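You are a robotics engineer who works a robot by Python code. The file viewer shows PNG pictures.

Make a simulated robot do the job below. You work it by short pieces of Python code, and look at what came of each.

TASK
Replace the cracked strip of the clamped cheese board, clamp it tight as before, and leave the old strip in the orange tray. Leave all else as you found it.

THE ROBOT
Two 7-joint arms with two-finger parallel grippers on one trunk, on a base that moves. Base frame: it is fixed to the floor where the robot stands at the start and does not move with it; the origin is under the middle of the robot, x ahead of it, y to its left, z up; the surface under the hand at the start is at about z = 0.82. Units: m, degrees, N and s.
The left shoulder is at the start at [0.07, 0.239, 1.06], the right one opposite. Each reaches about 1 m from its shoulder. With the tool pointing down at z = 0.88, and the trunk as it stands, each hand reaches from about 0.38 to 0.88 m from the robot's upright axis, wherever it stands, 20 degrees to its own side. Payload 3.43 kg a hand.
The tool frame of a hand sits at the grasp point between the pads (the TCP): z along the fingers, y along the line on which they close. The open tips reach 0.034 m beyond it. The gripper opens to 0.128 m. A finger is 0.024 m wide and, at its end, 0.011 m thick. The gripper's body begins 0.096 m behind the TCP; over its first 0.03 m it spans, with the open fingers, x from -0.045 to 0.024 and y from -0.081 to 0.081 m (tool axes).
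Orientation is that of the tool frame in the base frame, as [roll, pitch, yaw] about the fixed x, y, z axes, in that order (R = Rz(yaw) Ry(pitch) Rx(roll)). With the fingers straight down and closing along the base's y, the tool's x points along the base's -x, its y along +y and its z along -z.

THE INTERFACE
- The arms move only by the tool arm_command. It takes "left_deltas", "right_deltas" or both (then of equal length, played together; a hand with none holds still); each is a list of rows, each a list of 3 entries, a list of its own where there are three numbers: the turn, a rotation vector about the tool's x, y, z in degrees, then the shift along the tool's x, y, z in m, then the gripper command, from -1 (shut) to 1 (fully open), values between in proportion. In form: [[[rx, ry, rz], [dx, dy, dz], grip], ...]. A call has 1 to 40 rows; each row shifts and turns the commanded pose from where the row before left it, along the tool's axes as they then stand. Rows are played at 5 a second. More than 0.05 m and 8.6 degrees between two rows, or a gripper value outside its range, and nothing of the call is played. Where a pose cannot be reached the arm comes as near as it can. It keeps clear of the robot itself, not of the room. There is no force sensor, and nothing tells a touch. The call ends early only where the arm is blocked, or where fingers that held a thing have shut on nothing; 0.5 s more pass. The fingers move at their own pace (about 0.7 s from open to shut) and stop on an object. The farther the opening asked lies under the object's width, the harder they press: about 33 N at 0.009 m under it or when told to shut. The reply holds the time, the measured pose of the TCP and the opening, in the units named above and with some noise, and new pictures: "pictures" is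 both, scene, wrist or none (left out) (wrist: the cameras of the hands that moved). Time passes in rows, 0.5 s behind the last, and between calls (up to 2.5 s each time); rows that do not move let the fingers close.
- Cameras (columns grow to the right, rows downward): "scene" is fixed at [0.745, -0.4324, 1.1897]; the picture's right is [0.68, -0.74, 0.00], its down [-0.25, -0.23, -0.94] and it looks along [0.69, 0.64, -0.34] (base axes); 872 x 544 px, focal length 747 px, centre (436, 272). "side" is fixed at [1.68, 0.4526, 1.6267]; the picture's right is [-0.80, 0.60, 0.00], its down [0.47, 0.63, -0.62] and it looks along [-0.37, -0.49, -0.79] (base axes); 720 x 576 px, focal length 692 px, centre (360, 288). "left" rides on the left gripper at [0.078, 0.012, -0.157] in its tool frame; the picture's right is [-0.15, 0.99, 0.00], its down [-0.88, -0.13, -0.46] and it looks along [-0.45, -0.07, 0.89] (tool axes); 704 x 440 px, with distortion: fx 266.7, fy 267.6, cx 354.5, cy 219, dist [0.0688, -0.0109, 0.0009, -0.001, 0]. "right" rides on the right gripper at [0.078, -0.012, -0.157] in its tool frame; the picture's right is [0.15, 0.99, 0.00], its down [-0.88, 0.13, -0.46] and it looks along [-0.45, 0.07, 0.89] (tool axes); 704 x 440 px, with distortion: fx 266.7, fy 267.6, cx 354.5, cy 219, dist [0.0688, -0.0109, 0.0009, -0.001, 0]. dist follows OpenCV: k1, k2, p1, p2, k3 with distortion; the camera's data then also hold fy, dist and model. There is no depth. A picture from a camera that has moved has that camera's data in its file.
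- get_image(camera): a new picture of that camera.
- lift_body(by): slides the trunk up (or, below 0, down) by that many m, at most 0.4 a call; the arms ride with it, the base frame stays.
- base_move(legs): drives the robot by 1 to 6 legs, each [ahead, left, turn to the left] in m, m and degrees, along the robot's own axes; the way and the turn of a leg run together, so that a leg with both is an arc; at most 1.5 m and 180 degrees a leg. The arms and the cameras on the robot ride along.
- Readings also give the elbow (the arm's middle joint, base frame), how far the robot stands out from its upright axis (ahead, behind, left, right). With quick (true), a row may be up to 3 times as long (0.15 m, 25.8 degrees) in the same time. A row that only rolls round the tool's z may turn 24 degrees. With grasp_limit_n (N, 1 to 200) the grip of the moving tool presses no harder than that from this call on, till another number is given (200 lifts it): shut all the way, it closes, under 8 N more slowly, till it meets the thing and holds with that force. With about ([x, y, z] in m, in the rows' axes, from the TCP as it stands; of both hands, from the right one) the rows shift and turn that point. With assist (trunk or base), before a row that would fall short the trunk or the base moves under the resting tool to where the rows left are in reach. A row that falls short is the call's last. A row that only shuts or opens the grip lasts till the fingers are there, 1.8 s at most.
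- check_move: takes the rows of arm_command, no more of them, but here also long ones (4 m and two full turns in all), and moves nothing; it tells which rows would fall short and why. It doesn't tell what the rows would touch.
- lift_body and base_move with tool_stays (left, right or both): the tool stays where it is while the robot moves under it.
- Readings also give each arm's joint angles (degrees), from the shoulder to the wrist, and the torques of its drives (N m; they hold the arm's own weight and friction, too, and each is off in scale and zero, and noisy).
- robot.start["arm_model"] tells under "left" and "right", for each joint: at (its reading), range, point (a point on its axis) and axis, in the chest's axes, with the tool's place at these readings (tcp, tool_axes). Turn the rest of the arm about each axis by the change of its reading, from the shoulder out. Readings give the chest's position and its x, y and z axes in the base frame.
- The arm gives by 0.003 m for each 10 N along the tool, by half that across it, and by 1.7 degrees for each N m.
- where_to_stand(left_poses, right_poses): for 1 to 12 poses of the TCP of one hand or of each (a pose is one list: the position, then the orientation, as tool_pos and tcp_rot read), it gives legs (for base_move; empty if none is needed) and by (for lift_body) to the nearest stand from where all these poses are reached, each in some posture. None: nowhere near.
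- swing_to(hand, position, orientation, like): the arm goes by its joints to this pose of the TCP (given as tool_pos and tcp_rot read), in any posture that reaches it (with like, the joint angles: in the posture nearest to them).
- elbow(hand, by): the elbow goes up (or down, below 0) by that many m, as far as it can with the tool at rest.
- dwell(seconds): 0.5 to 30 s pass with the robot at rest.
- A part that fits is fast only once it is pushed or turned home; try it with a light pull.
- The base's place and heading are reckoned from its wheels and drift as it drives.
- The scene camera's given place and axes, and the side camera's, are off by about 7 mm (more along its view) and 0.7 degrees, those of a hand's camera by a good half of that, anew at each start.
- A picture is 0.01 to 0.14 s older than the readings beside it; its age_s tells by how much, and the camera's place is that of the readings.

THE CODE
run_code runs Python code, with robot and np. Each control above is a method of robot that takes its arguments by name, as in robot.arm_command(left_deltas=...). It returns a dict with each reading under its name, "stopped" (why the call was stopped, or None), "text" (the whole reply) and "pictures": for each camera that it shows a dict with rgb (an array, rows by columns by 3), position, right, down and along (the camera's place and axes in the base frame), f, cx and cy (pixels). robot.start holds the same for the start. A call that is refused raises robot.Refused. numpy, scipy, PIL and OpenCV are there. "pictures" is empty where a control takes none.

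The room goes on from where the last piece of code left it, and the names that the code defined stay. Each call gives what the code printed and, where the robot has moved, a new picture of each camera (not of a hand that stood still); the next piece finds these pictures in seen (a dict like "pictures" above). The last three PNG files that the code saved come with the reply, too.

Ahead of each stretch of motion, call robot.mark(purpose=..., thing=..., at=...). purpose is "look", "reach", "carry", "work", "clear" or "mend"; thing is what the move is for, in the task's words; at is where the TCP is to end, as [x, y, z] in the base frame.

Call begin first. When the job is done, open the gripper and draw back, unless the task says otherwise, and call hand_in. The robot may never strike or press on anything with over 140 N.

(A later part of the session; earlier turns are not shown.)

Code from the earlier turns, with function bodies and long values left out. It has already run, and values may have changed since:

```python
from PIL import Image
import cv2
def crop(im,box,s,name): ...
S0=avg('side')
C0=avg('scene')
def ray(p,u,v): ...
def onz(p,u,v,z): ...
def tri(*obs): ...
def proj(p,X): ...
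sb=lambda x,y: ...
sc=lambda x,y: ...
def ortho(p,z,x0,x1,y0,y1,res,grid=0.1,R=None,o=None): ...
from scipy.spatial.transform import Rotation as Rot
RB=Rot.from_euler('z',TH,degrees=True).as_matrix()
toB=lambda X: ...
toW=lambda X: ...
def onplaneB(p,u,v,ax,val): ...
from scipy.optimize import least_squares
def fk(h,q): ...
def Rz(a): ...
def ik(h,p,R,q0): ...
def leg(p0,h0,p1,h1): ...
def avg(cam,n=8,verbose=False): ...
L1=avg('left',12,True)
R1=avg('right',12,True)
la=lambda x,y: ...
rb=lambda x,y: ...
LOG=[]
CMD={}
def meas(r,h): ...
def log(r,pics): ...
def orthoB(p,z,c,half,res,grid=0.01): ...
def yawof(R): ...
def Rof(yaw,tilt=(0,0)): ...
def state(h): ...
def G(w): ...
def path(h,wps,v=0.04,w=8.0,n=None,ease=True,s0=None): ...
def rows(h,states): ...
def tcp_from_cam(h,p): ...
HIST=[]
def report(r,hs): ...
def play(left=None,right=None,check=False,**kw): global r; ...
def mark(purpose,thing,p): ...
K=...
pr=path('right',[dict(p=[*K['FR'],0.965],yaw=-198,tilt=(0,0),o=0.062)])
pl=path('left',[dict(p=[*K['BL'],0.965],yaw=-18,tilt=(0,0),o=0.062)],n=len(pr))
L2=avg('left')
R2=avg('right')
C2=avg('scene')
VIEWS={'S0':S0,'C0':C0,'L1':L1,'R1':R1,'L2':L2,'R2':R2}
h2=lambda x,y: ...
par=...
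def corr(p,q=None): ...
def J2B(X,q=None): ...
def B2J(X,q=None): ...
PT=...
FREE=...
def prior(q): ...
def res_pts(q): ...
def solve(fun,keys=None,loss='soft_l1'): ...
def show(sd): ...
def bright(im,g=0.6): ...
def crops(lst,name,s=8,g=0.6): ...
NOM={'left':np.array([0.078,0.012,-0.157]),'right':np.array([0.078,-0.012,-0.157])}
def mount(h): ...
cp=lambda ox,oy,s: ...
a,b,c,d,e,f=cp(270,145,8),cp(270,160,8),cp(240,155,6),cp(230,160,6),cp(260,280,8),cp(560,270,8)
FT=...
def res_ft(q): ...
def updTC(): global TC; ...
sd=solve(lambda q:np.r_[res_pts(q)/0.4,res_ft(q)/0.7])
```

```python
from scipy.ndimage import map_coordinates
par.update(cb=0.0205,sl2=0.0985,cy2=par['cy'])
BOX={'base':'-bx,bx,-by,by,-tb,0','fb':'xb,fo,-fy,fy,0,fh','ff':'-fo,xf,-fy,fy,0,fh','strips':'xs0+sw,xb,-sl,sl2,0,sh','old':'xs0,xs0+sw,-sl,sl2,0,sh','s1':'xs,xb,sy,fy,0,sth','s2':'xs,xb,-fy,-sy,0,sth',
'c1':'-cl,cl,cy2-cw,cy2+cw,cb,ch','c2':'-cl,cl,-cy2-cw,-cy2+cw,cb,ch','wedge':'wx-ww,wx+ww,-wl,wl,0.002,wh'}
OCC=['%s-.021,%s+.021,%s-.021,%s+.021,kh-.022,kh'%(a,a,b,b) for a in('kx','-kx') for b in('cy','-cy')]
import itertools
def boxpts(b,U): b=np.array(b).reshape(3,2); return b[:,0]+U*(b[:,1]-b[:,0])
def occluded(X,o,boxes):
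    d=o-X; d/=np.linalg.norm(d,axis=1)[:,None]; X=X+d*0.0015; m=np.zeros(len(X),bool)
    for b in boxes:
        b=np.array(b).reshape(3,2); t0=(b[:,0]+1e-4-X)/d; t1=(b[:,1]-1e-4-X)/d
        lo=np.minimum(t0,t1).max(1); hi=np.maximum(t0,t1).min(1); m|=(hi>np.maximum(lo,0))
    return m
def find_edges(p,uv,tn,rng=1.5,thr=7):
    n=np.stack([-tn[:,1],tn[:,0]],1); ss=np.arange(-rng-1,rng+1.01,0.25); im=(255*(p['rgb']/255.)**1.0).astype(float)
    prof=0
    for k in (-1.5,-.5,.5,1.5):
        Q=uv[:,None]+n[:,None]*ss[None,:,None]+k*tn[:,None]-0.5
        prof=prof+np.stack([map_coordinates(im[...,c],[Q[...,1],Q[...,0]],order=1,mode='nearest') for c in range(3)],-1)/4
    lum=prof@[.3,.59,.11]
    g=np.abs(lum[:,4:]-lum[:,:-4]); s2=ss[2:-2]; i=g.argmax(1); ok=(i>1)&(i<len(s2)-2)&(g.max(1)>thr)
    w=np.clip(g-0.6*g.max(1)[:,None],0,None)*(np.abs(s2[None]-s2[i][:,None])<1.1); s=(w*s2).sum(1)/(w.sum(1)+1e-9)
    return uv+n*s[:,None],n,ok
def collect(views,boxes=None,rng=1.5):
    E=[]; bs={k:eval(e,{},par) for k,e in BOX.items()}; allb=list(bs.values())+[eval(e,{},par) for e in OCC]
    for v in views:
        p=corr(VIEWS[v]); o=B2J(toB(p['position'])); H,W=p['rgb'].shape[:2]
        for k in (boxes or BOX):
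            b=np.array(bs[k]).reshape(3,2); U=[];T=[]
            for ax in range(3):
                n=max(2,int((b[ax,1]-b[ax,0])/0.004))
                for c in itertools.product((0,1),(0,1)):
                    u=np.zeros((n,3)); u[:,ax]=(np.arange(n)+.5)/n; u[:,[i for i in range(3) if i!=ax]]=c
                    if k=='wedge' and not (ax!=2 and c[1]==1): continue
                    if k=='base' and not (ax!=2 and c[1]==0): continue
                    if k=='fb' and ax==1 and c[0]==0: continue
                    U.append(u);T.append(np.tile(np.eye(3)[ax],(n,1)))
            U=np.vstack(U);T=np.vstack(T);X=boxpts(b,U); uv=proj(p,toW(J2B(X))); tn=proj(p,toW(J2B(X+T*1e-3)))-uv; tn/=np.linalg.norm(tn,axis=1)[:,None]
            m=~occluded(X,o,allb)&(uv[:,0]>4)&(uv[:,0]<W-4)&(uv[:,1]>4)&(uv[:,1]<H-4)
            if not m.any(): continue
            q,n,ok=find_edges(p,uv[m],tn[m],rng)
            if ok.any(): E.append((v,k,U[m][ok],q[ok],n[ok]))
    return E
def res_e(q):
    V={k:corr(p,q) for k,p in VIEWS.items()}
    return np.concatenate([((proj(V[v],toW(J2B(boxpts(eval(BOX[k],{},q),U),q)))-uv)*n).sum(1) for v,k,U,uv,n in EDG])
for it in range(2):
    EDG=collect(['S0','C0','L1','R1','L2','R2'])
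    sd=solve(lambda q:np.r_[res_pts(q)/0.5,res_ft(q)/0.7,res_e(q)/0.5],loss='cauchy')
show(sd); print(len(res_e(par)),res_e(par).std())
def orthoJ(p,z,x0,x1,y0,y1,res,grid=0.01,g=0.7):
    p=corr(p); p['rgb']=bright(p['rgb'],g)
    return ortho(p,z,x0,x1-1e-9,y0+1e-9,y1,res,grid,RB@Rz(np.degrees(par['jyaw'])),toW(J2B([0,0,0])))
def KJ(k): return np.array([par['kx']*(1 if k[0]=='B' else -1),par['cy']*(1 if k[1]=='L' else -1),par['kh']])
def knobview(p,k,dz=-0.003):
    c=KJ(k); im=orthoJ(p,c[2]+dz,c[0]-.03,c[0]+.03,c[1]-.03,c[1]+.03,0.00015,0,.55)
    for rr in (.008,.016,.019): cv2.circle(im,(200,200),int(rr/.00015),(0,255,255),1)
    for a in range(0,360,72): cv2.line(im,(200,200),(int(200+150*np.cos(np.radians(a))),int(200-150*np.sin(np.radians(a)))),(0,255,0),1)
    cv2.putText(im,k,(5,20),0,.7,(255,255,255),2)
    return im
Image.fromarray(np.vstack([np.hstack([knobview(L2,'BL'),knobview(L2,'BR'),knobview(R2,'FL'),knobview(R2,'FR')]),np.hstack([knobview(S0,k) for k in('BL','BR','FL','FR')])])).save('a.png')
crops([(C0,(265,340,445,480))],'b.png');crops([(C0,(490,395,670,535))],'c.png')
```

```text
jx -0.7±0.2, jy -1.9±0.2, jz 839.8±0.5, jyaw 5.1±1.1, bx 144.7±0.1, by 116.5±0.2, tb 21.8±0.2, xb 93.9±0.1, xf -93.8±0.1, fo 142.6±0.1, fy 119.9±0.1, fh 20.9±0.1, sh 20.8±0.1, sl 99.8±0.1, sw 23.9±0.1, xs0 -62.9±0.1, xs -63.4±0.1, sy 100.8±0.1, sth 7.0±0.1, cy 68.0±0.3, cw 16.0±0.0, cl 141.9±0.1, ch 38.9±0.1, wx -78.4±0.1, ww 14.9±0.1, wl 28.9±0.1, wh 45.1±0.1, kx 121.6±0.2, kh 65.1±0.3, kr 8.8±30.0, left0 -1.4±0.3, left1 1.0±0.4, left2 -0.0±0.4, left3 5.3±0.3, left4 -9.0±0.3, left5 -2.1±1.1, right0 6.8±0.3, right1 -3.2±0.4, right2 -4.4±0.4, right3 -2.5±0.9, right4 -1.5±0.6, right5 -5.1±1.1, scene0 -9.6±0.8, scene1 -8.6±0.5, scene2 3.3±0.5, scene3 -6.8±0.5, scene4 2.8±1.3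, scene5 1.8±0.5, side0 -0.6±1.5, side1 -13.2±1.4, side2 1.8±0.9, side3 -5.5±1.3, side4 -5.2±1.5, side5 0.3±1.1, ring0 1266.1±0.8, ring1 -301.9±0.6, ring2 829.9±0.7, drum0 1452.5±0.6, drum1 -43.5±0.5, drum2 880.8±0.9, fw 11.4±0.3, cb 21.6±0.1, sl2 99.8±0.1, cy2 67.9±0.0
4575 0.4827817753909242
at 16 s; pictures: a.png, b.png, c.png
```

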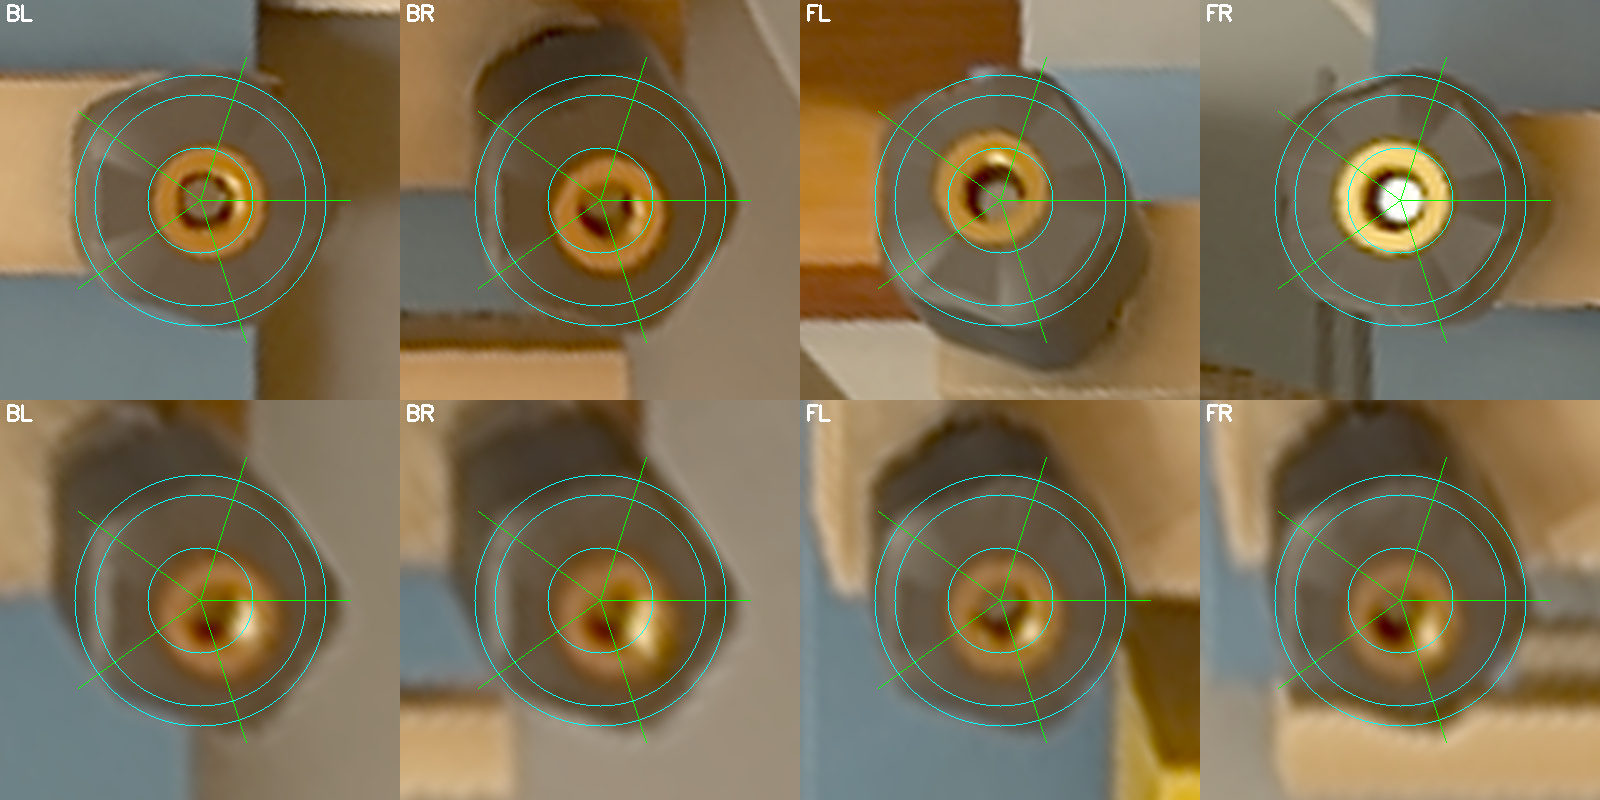

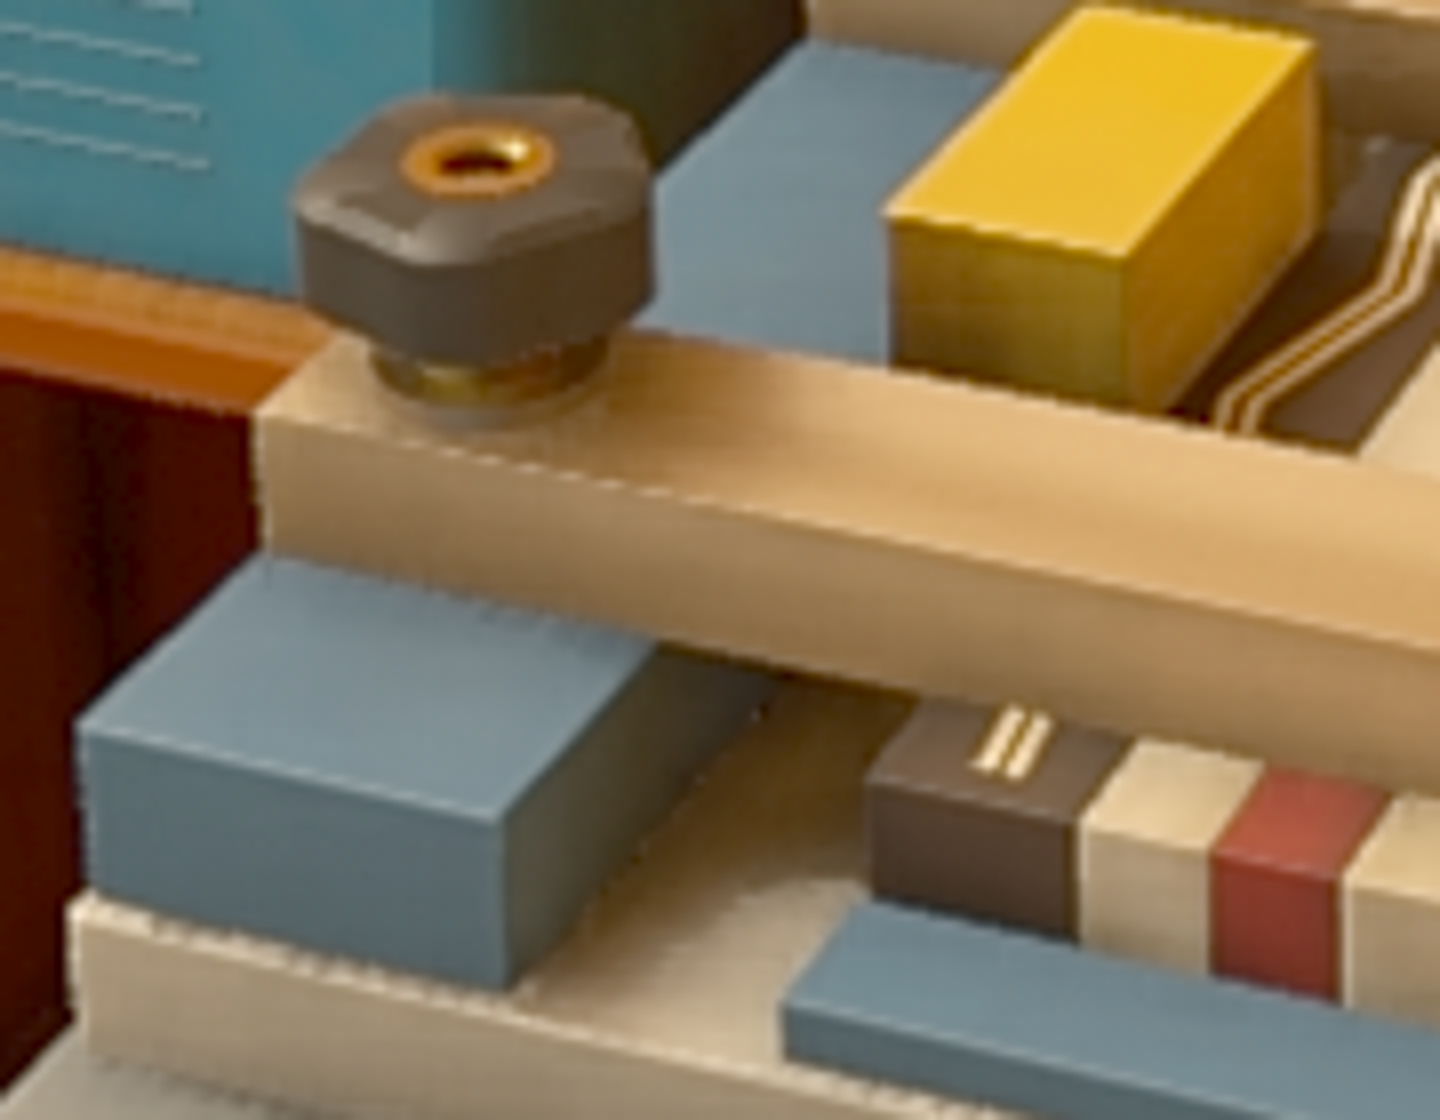

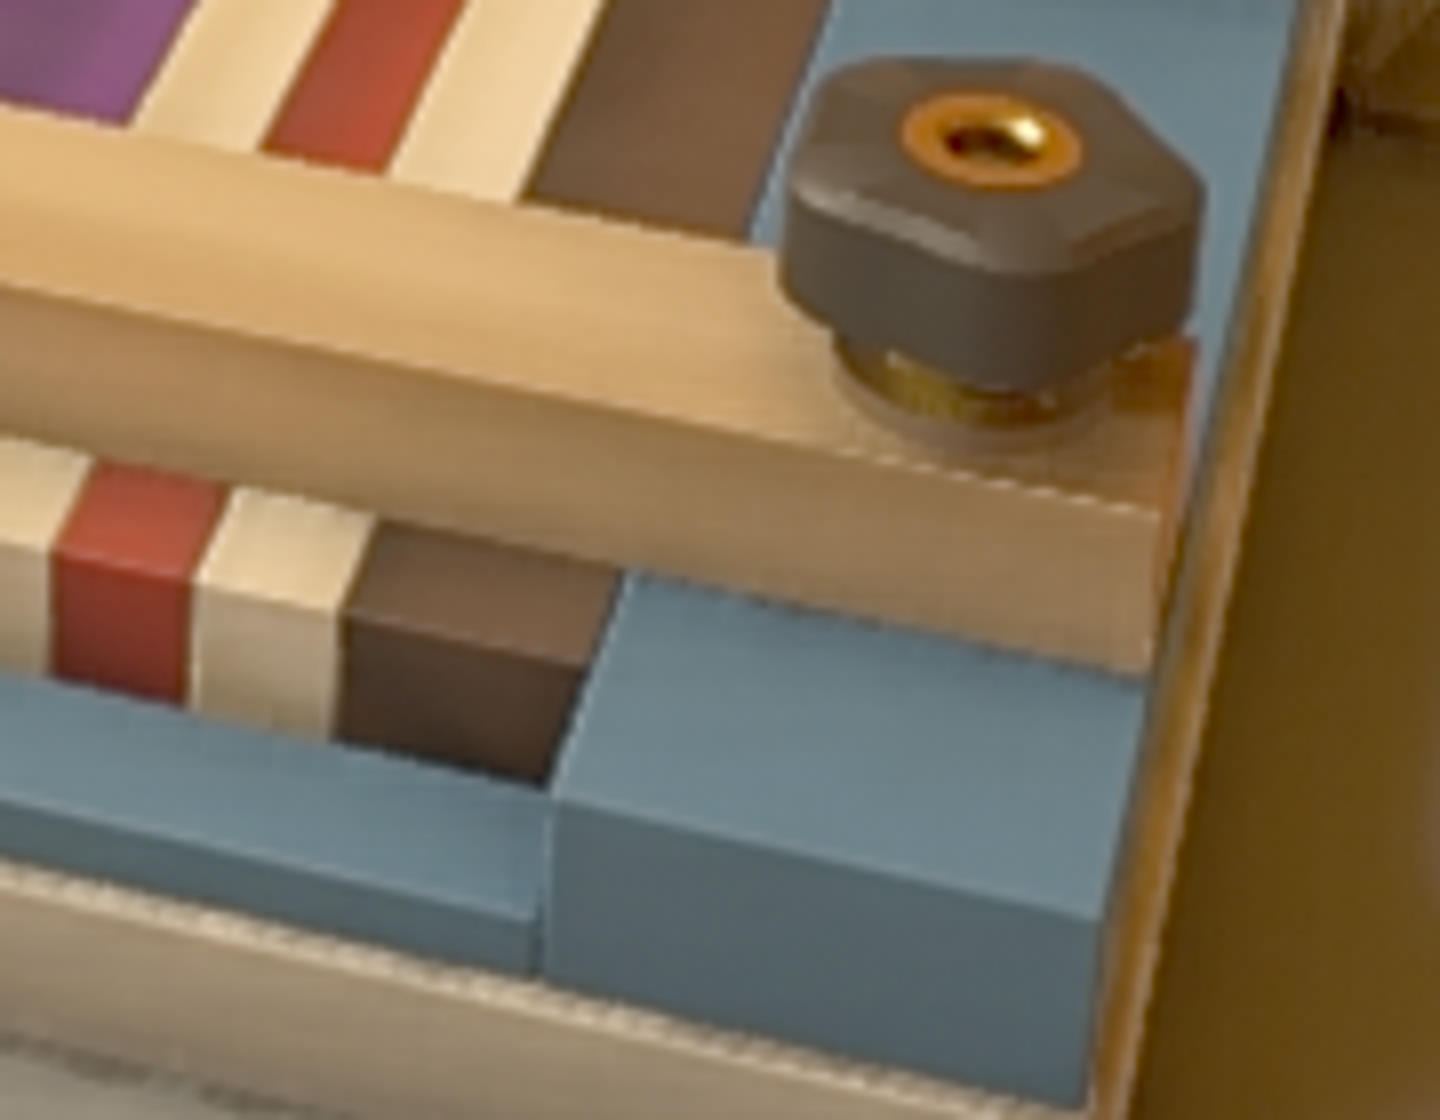

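```python
par_edge=dict(par)
camkeys=[c+str(i) for c in('left','right','scene','side') for i in range(6)]
sd=solve(lambda q:np.r_[res_pts(q)/0.4,res_ft(q)/0.7],keys=camkeys+['jx','jy','jz','jyaw','kx','cy','kh']+[k+str(i) for k in FREE for i in range(3)]); show(sd)
def sync(h,ax=(0,1,2),rot=False):
    H=[x for x in HIST if x[1]==h][-1]; p2,R2_=tcp_from_cam(h,H[5]); c=CMD[h]
    for i in ax: c['p'][i]=p2[i]
    if rot:
        e=np.degrees(Rot.from_matrix(R2_@Rof(c['yaw'],c['tilt']).T).as_rotvec()); c['yaw']+=e[2]; c['tilt']=c['tilt']+e[:2]
sync('left');sync('right'); print(CMD)
K={k:J2B(KJ(k))[:2] for k in('FL','FR','BL','BR')}; print(K)
ZK=0.919
mark('reach','clamp knobs',[*K['BL'],ZK])
pl=path('left',[dict(p=[*K['BL'],0.943]),dict(p=[*K['BL'],ZK])],v=0.015)
pr=path('right',[dict(p=[*K['FR'],0.943]),dict(p=[*K['FR'],ZK])],v=0.015)
play(pl,pr)
L3=avg('left');R3=avg('right');C3=avg('scene')
Image.fromarray(np.hstack([knobview(L3,'BL',0),knobview(L3,'BR',0),knobview(R3,'FL',0),knobview(R3,'FR',0)])).save('a.png')
```

```text
left0 -0.8±0.4, left1 1.1±0.4, left2 -0.3±0.6, left3 4.4±1.4, left4 -8.3±1.4, left5 -0.8±1.8, right0 5.6±0.6, right1 -2.1±0.5, right2 -5.0±0.6, right3 0.4±1.6, right4 -0.0±1.3, right5 -2.3±1.8, scene0 -12.4±1.5, scene1 -5.1±1.3, scene2 3.2±0.6, scene3 -2.3±1.9, scene4 7.1±2.2, scene5 1.3±1.3, side0 -4.8±3.7, side1 -5.7±4.2, side2 3.0±1.5, side3 0.6±4.1, side4 -1.5±3.8, side5 2.6±2.6, jx -0.6±0.2, jy -0.9±0.3, jz 838.9±0.4, jyaw 1.3±1.7, kx 122.0±0.2, cy 68.3±0.2, kh 65.0±0.3, ring0 1266.2±0.6, ring1 -302.0±0.4, ring2 828.8±0.6, drum0 1453.4±0.6, drum1 -43.9±0.6, drum2 881.3±0.9
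{'left': {'p': array([0.1297, 0.069 , 0.9661]), 'R': array([[-1.    , -0.    ,  0.    ],
       [ 0.    ,  1.    ,  0.0035],
       [ 0.    ,  0.0035, -1.    ]]), 'g': np.float64(-0.03125), 'yaw': np.float64(-18.0), 'tilt': array([0., 0.])}, 'right': {'p': array([-0.1176, -0.065 ,  0.964 ]), 'R': array([[-1.    , -0.0017,  0.    ],
       [-0.0017,  1.    , -0.0017],
       [ 0.    , -0.0017, -1.    ]]), 'g': np.float64(-0.03125), 'yaw': np.float64(-198.0), 'tilt': array([0., 0.])}}
{'FL': array([-0.1227,  0.0672]), 'FR': array([-0.1225, -0.0694]), 'BL': array([0.1213, 0.0675]), 'BR': array([ 0.1215, -0.069 ])}
t 17.7 stopped None
left cmd [0.1213 0.0675 0.919 ] yaw -18.0 | err mm [-0.3 -1.4 -0. ] cam [ 0.4 -0.6 -1.2] | rot err [-0.13 -0.06  0.3 ] cam [-0.16 -0.01  0.18] | w 0.0621
   q [82.9, 22.5, -96.6, 71.4, -93.5, 78.9, -148.3] tq [31.77, 1.32, 8.99, 0.8, -0.09, -0.05, -0.11] elbow [-0.125  0.295  1.224]
right cmd [-0.1225 -0.0694  0.919 ] yaw -198.0 | err mm [ 0.7 -1.6  0.7] cam [0.3 0.  0.7] | rot err [-0.13 -0.06 -0.1 ] cam [-0.01 -0.12 -0.06] | w 0.062
   q [94.1, 12.4, -114.5, 112.7, -96.1, 66.9, 119.0] tq [23.78, 0.07, 8.04, 1.08, 0.26, 0.05, 0.22] elbow [-0.102 -0.379  1.296]
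at 18 s; pictures: scene, right, left, side, a.png
```

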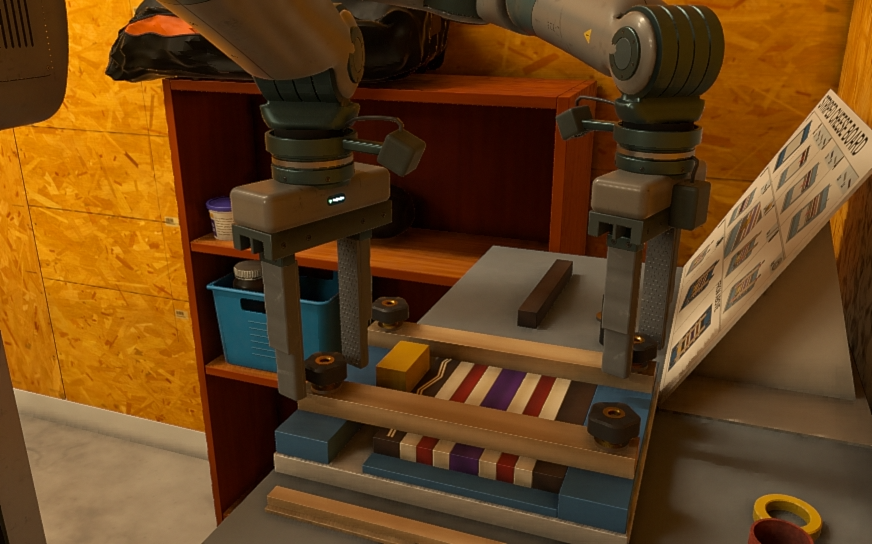

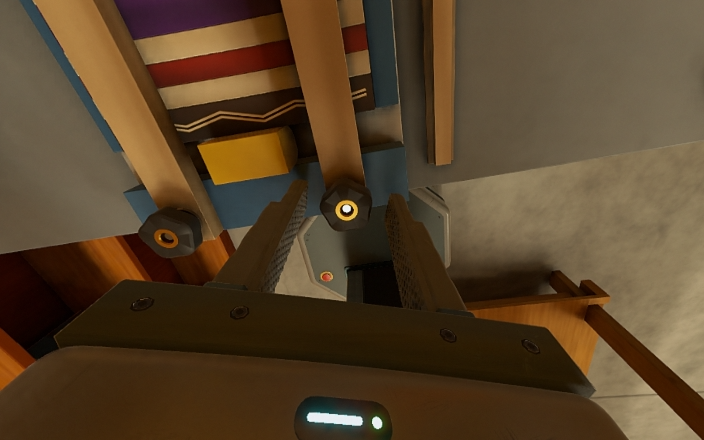

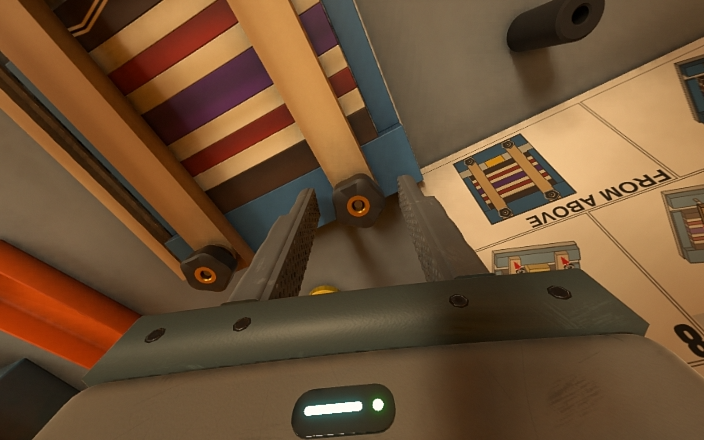

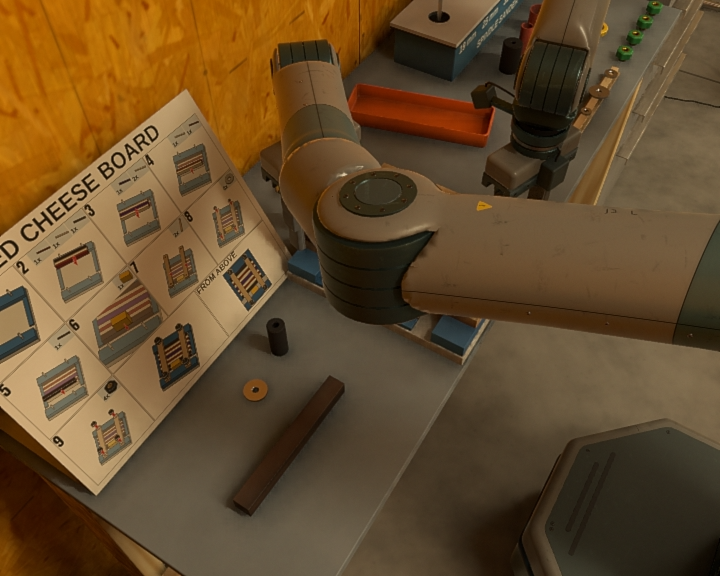

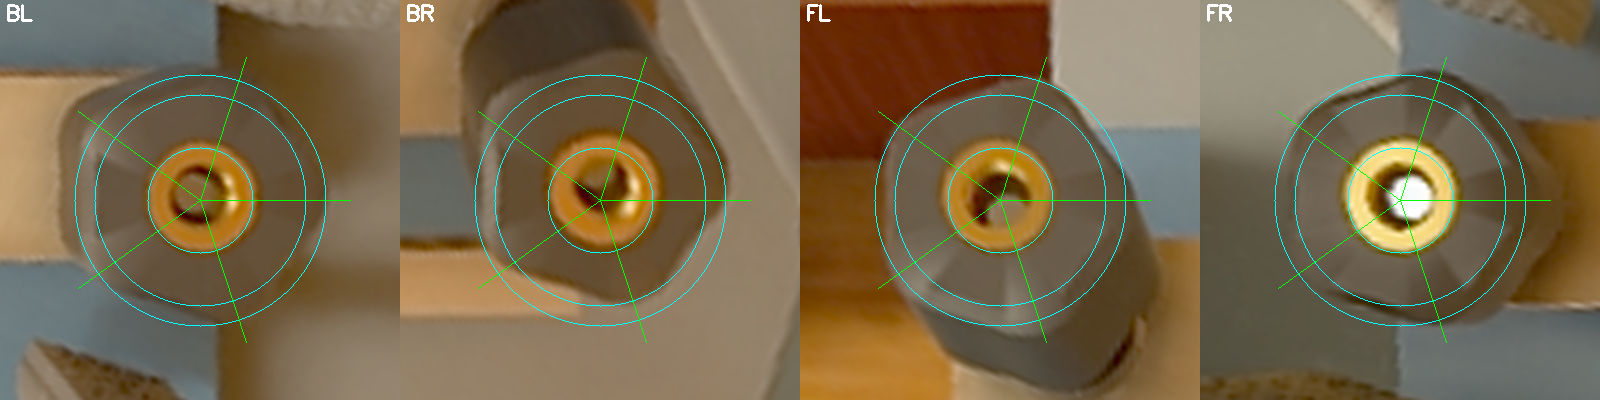

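```python
CMD['left']['p'][2]-=0.0008
def grip(h,o,n=1):
    s=state(h); s[6]=G(o); return [s.copy() for i in range(n)]
def turn(h,ang,step=20,first=(4,8,14),last=(10,),s0=None):
    s=state(h) if s0 is None else s0.copy(); a=abs(ang); st=list(first); rem=a-sum(first)-sum(last); assert rem>=0
    n=int(np.ceil(rem/step)); st+=([rem/n]*n if n else [])+list(last); out=[]
    for d in st: s=s.copy(); s[3]+=np.sign(ang)*d; out.append(s)
    return out
mark('work','clamp knobs',[*K['BL'],ZK])
gl,gr=grip('left',0),grip('right',0)
play(gl+turn('left',72,s0=gl[-1]),gr+turn('right',72,s0=gr[-1]))
L4=avg('left');R4=avg('right');C4=avg('scene')
Image.fromarray(np.hstack([knobview(L4,'BL',0),knobview(L4,'BR',0),knobview(R4,'FL',0),knobview(R4,'FR',0)])).save('a.png')
crops([(C3,(265,335,395,415)),(C4,(265,335,395,415))],'b.png')
```

```text
t 19.9 stopped None
left cmd [0.1213 0.0675 0.9182] yaw 54.0 | err mm [-0.7  0.7  0.3] cam [ 1.1 -0.3  0.4] | rot err [-0.  -0.  -0.1] cam [-0.05 -0.11 -0.15] | w 0.0363
   q [82.5, 22.6, -96.1, 71.4, -94.0, 79.1, -76.7] tq [31.89, 2.85, 8.14, 0.04, -0.18, 0.16, -0.1] elbow [-0.122  0.298  1.219]
right cmd [-0.1225 -0.0694  0.919 ] yaw -126.0 | err mm [ 0.8 -1.6  0.8] cam [ 1.5 -2.2  0.8] | rot err [-0.06 -0.08  0.1 ] cam [ 0.07 -0.22  0.09] | w 0.0363
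   q [96.0, 11.5, -117.0, 112.8, -95.2, 64.0, 47.2] tq [22.51, -0.9, 7.94, 2.35, 0.95, 0.0, 0.07] elbow [-0.102 -0.373  1.309]
at 20 s; pictures: scene, right, left, side, a.png, b.png
```

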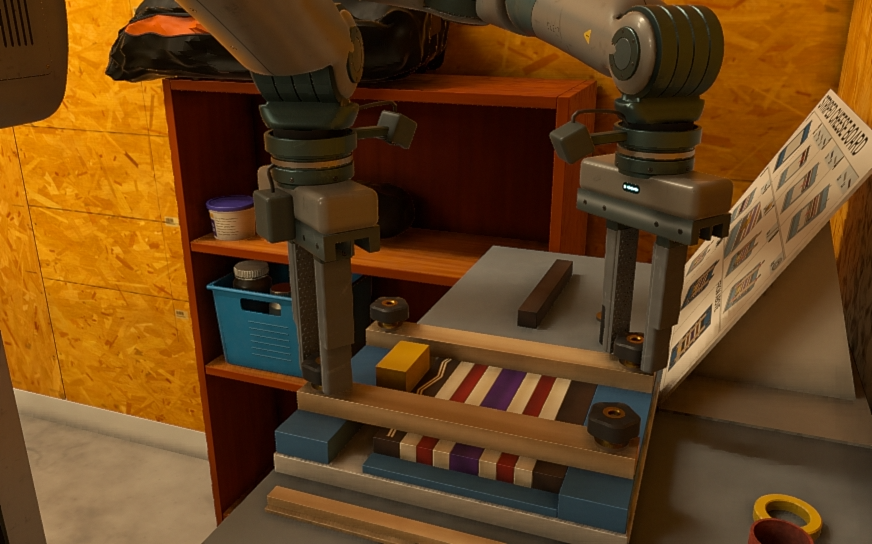

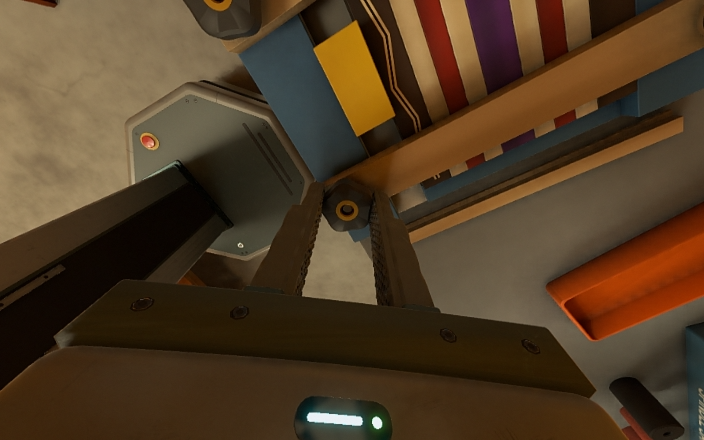

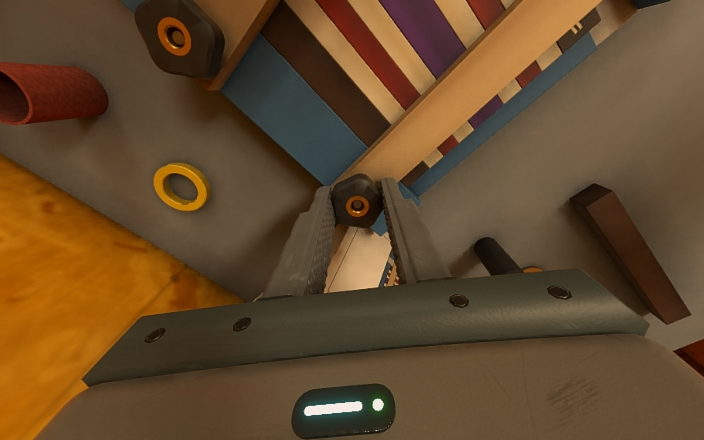

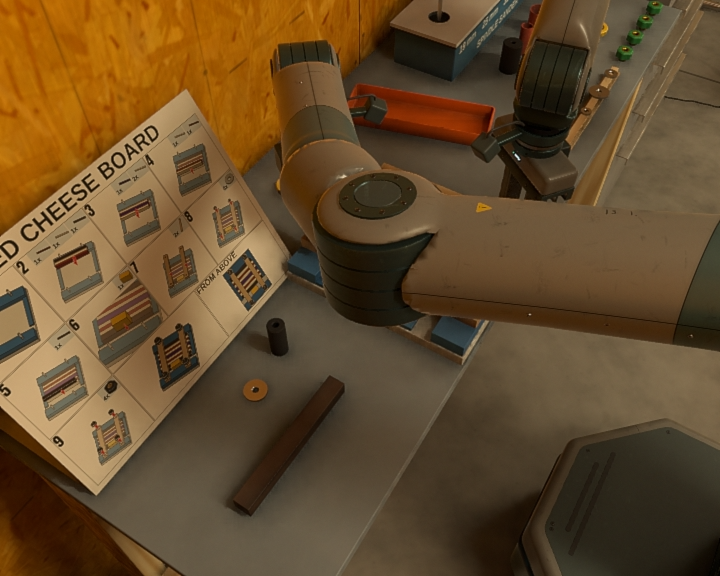

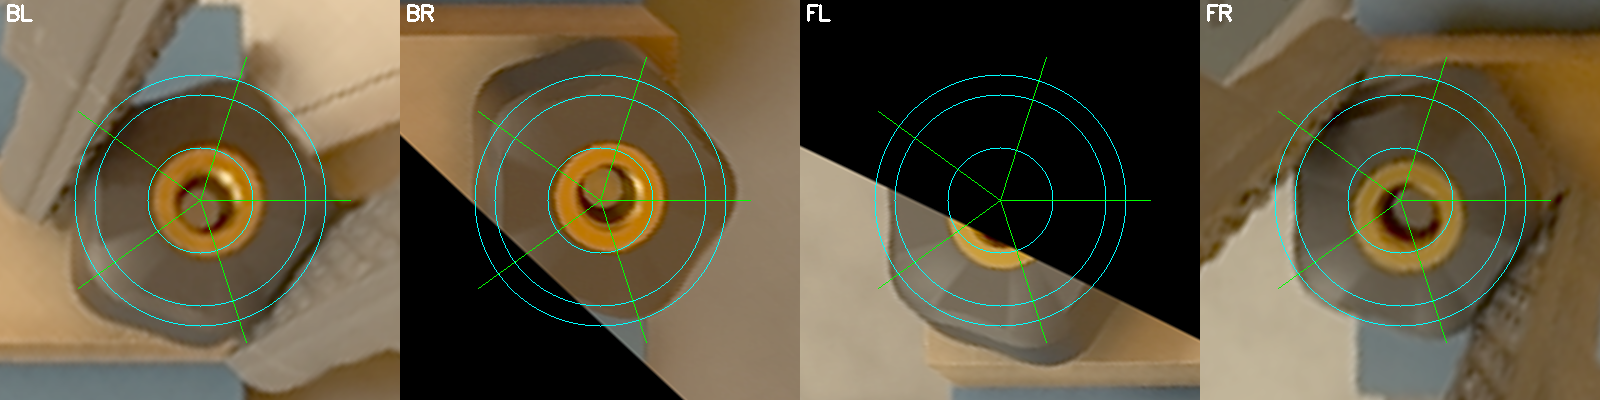

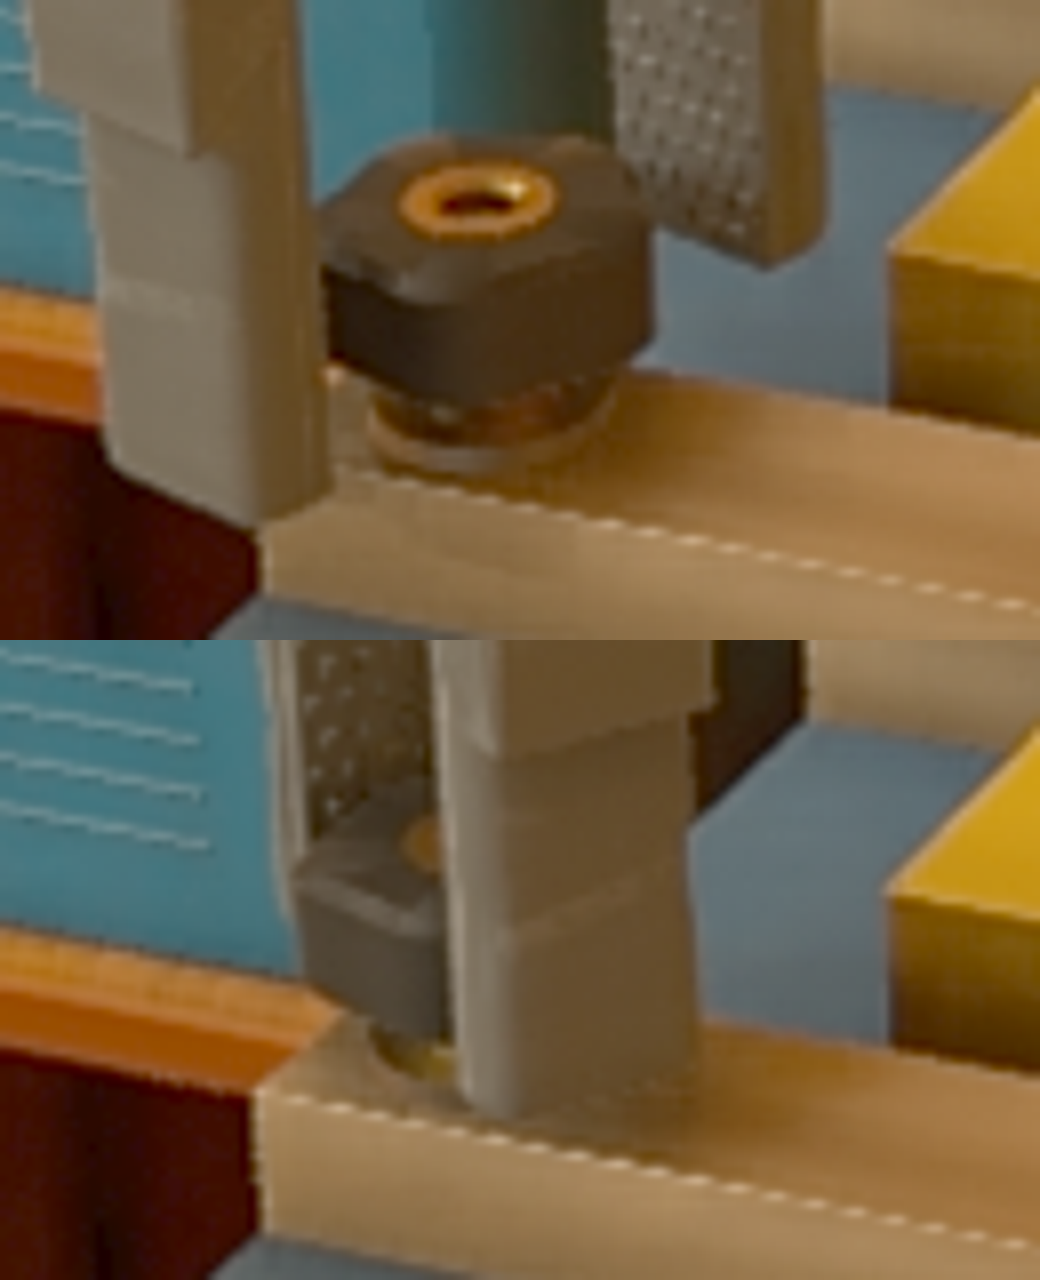

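```python
def add_grip(st,o,n=1):
    s=st[-1].copy(); s[6]=G(o); return list(st)+[s.copy() for i in range(n)]
pl=add_grip(turn('left',180,first=(10,)),0.058); pr=add_grip(turn('right',180,first=(10,)),0.058)
play(pl,pr)
L5=avg('left');R5=avg('right');C5=avg('scene')
Image.fromarray(np.hstack([knobview(L5,'BL',0),knobview(L5,'BR',0),knobview(R5,'FL',0),knobview(R5,'FR',0)])).save('a.png')
crops([(C3,(265,335,395,415)),(C5,(265,335,395,415))],'b.png')
```

```text
t 22.8 stopped None
left cmd [0.1213 0.0675 0.9182] yaw 234.0 | err mm [-0.4 -0.4  0.1] cam [-0.2  1.8 -0.6] | rot err [-0.08  0.06 -0.1 ] cam [ 0.01  0.1  -0.09] | w 0.0584
   q [80.2, 22.6, -91.4, 71.0, -97.0, 82.2, 102.8] tq [31.52, 2.0, 9.08, 1.46, 0.0, 0.0, -0.18] elbow [-0.126  0.296  1.208]
right cmd [-0.1225 -0.0694  0.919 ] yaw 54.0 | err mm [ 1.2 -1.5  0.2] cam [ 0.6 -2.2  0.2] | rot err [-0.12  0.34 -0.1 ] cam [-0.07  0.26 -0.01] | w 0.0585
   q [99.1, 10.0, -120.7, 112.6, -92.7, 59.8, -132.9] tq [23.88, -0.33, 8.05, 0.76, 0.32, 0.03, 0.22] elbow [-0.106 -0.359  1.328]
at 23 s; pictures: scene, right, left, side, a.png, b.png
```

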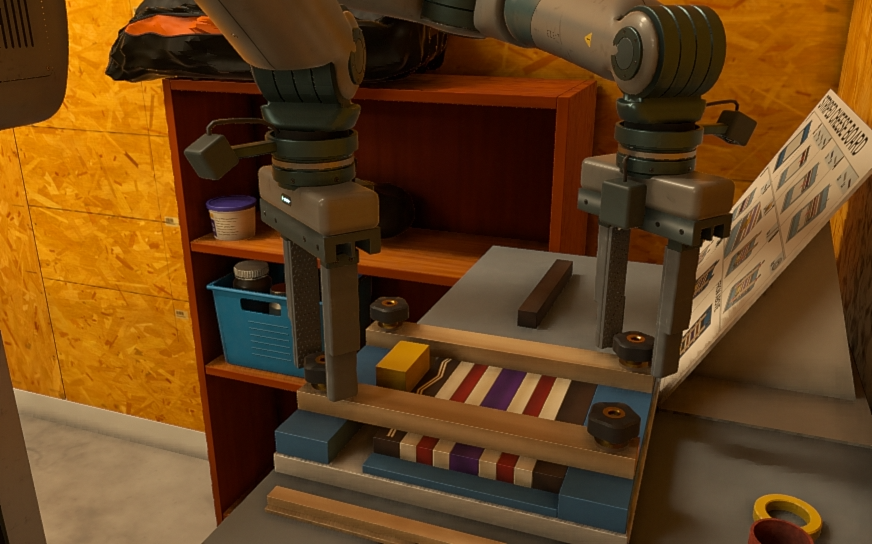

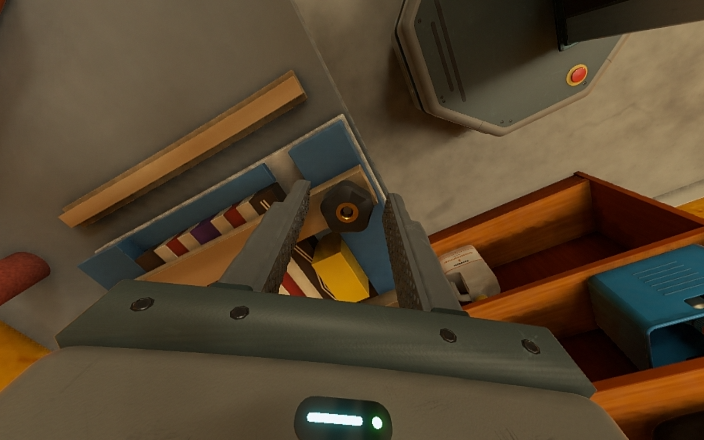

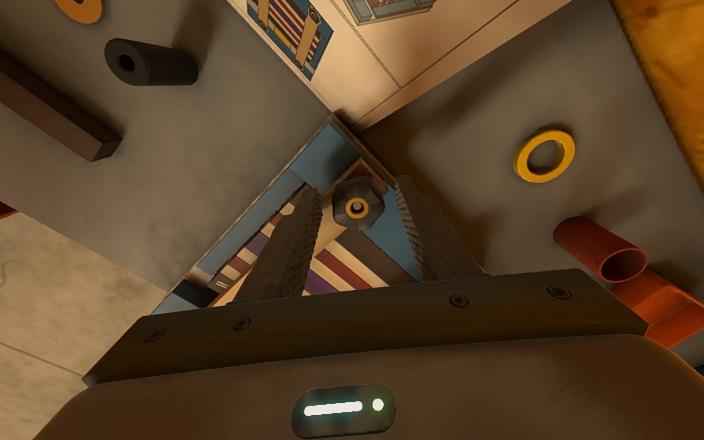

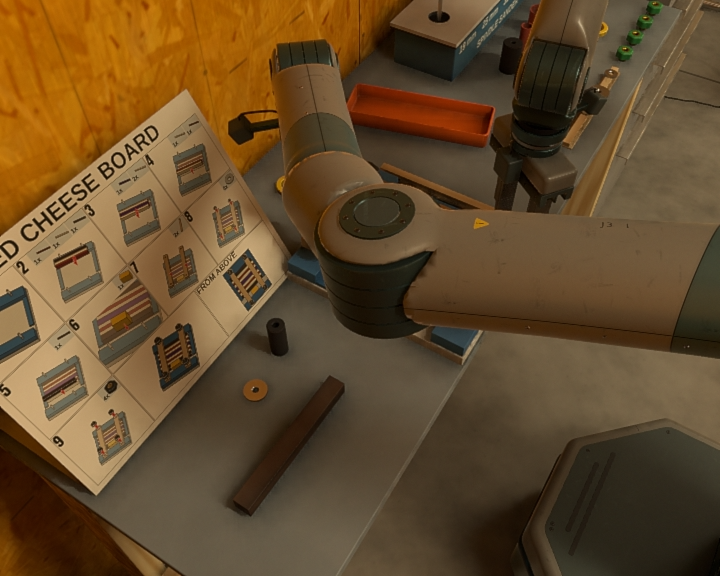

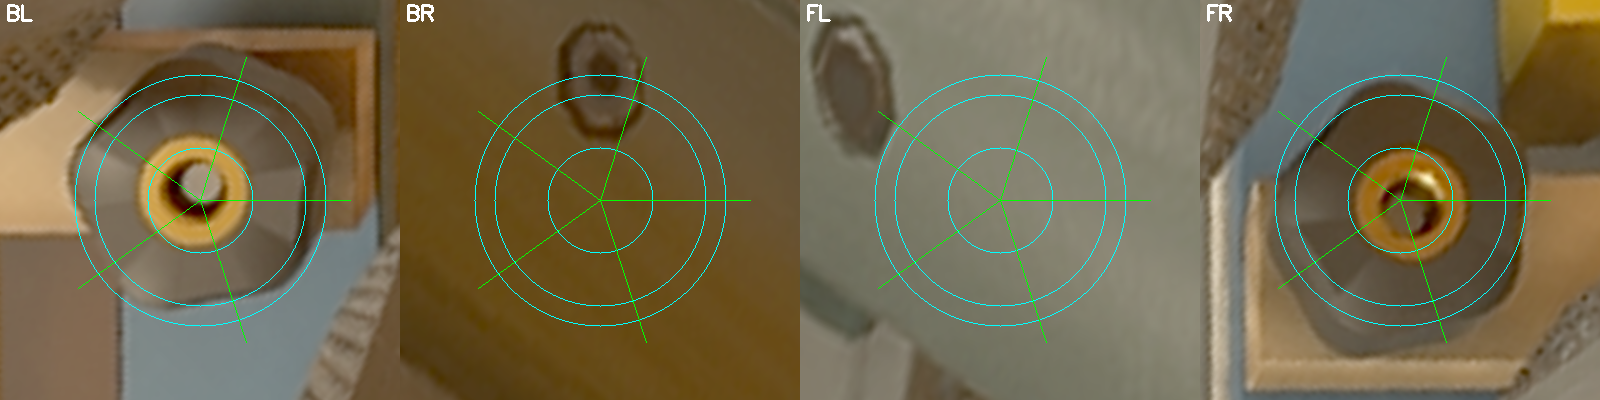

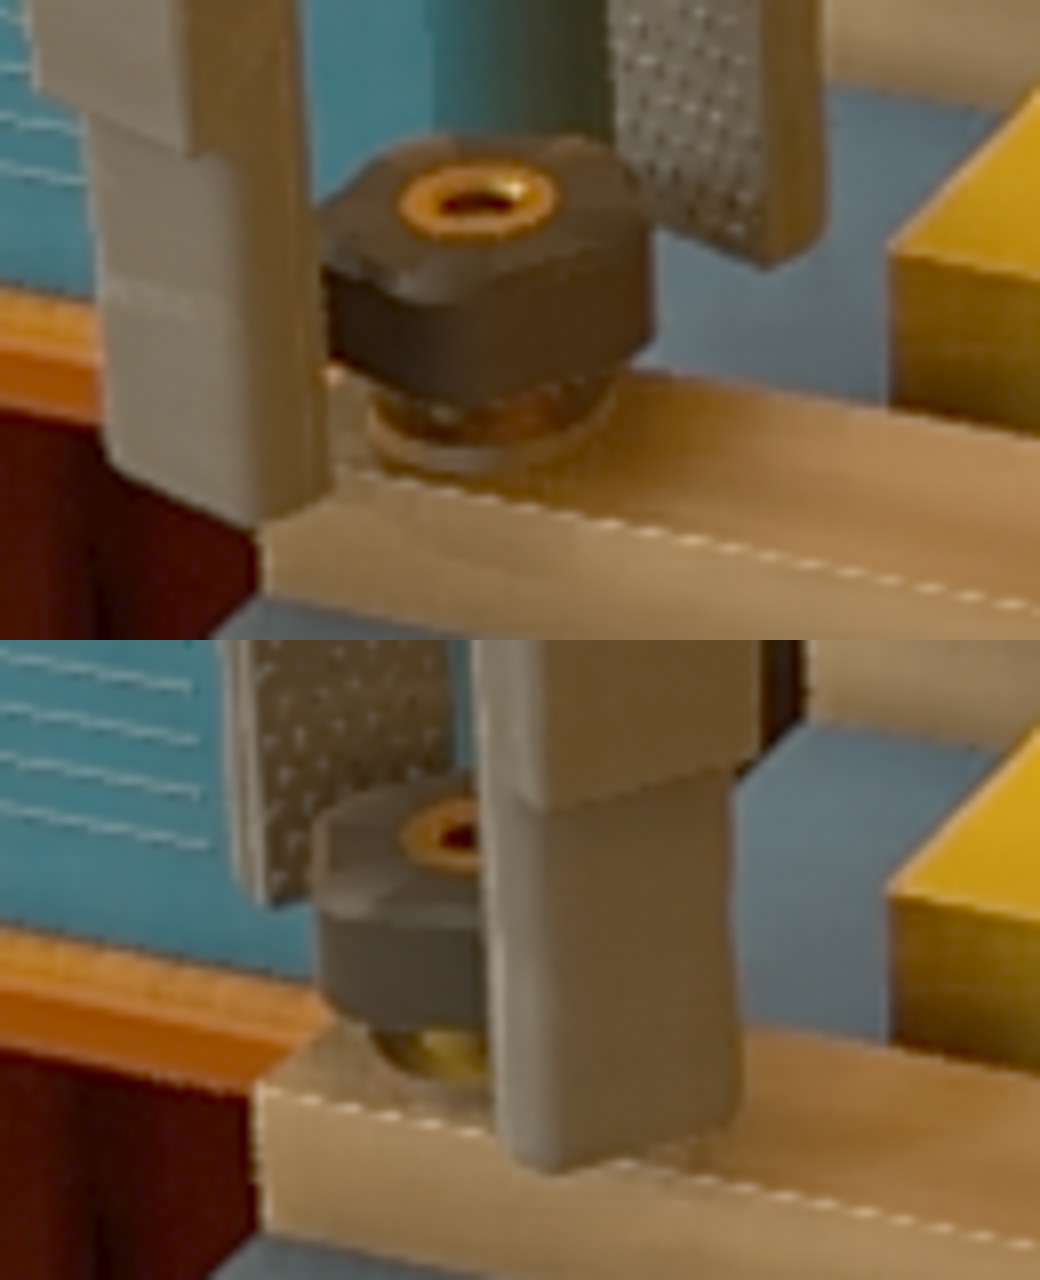

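```python
CMD['right']['p']+=np.array([0.0009,-0.0017,0.0004])
def hop(h,to,yaw,via,n,zup=0.957,o=0.058):
    s=state(h); p0=s[:3]; p1=np.array(to)
    wt=np.ones(n); wt[[0,-1]]=.5; u=np.cumsum(wt)/wt.sum(); out=[]
    sm=lambda x:(lambda t:t*t*(3-2*t))(np.clip(x,0,1))
    for t in u:
        a=sm((t-0.12)/0.76); q=s.copy()
        q[:2]=p0[:2]+(p1[:2]-p0[:2])*(1-np.cos(np.pi*a))/2+np.array(via)*np.sin(np.pi*a)
        q[2]=p0[2]+(zup-p0[2])*sm(t/0.2)+(p1[2]-zup)*sm((t-0.8)/0.2)
        q[3]=s[3]+(yaw-s[3])*t; q[6]=G(o); out.append(q)
    return out
pl=hop('left',[*K['FL'],ZK],-18,(0,0.09),35); pr=hop('right',[*K['BR'],ZK],-234,(0,-0.09),35)
print(min(np.linalg.norm(a[:2]-b[:2]) for a,b in zip(pl,pr)))
print(np.array(pl)[:,:4].round(3)[:12])
play(pl,pr,check=True)
mark('reach','clamp knobs',[*K['FL'],ZK])
play(pl,pr)
L6=avg('left');R6=avg('right');C6=avg('scene')
Image.fromarray(np.hstack([knobview(L6,'FL',0),knobview(L6,'FR',0),knobview(R6,'BL',0),knobview(R6,'BR',0)])).save('a.png')
```

```text
0.27954608849365514
[[  0.121   0.067   0.919 230.294]
 [  0.121   0.067   0.923 222.882]
 [  0.121   0.067   0.93  215.471]
 [  0.121   0.067   0.938 208.059]
 [  0.121   0.068   0.947 200.647]
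 [  0.121   0.07    0.953 193.235]
 [  0.121   0.074   0.957 185.824]
 [  0.12    0.081   0.957 178.412]
 [  0.118   0.089   0.957 171.   ]
 [  0.114   0.099   0.957 163.588]
 [  0.107   0.109   0.957 156.176]
 [  0.098   0.12    0.957 148.765]]
35 every row is in reach
t 30.9 stopped None
left cmd [-0.1227  0.0672  0.919 ] yaw -18.0 | err mm [ 1.8 -0.3 -2.1] cam [2.1 1.4 0.2] | rot err [ 0.1  -0.03  0.3 ] cam [ 0.08 -0.07  0.41] | w 0.0584
   q [84.5, 36.6, -104.3, 123.0, -103.8, 77.8, -109.4] tq [24.74, 2.1, 8.84, 1.78, 0.01, 0.03, -0.1] elbow [-0.17   0.394  1.236]
right cmd [ 0.1215 -0.069   0.919 ] yaw -234.0 | err mm [-1.4  0.7  0.6] cam [-0.4  1.4  0.5] | rot err [0.12 0.34 0.2 ] cam [0.18 0.32 0.18] | w 0.0585
   q [95.5, -0.2, -126.7, 58.8, -63.8, 62.6, 104.5] tq [30.82, 0.98, 6.72, -2.6, 0.28, 0.01, 0.15] elbow [-0.099 -0.289  1.301]
at 31 s; pictures: scene, right, left, side, a.png
```

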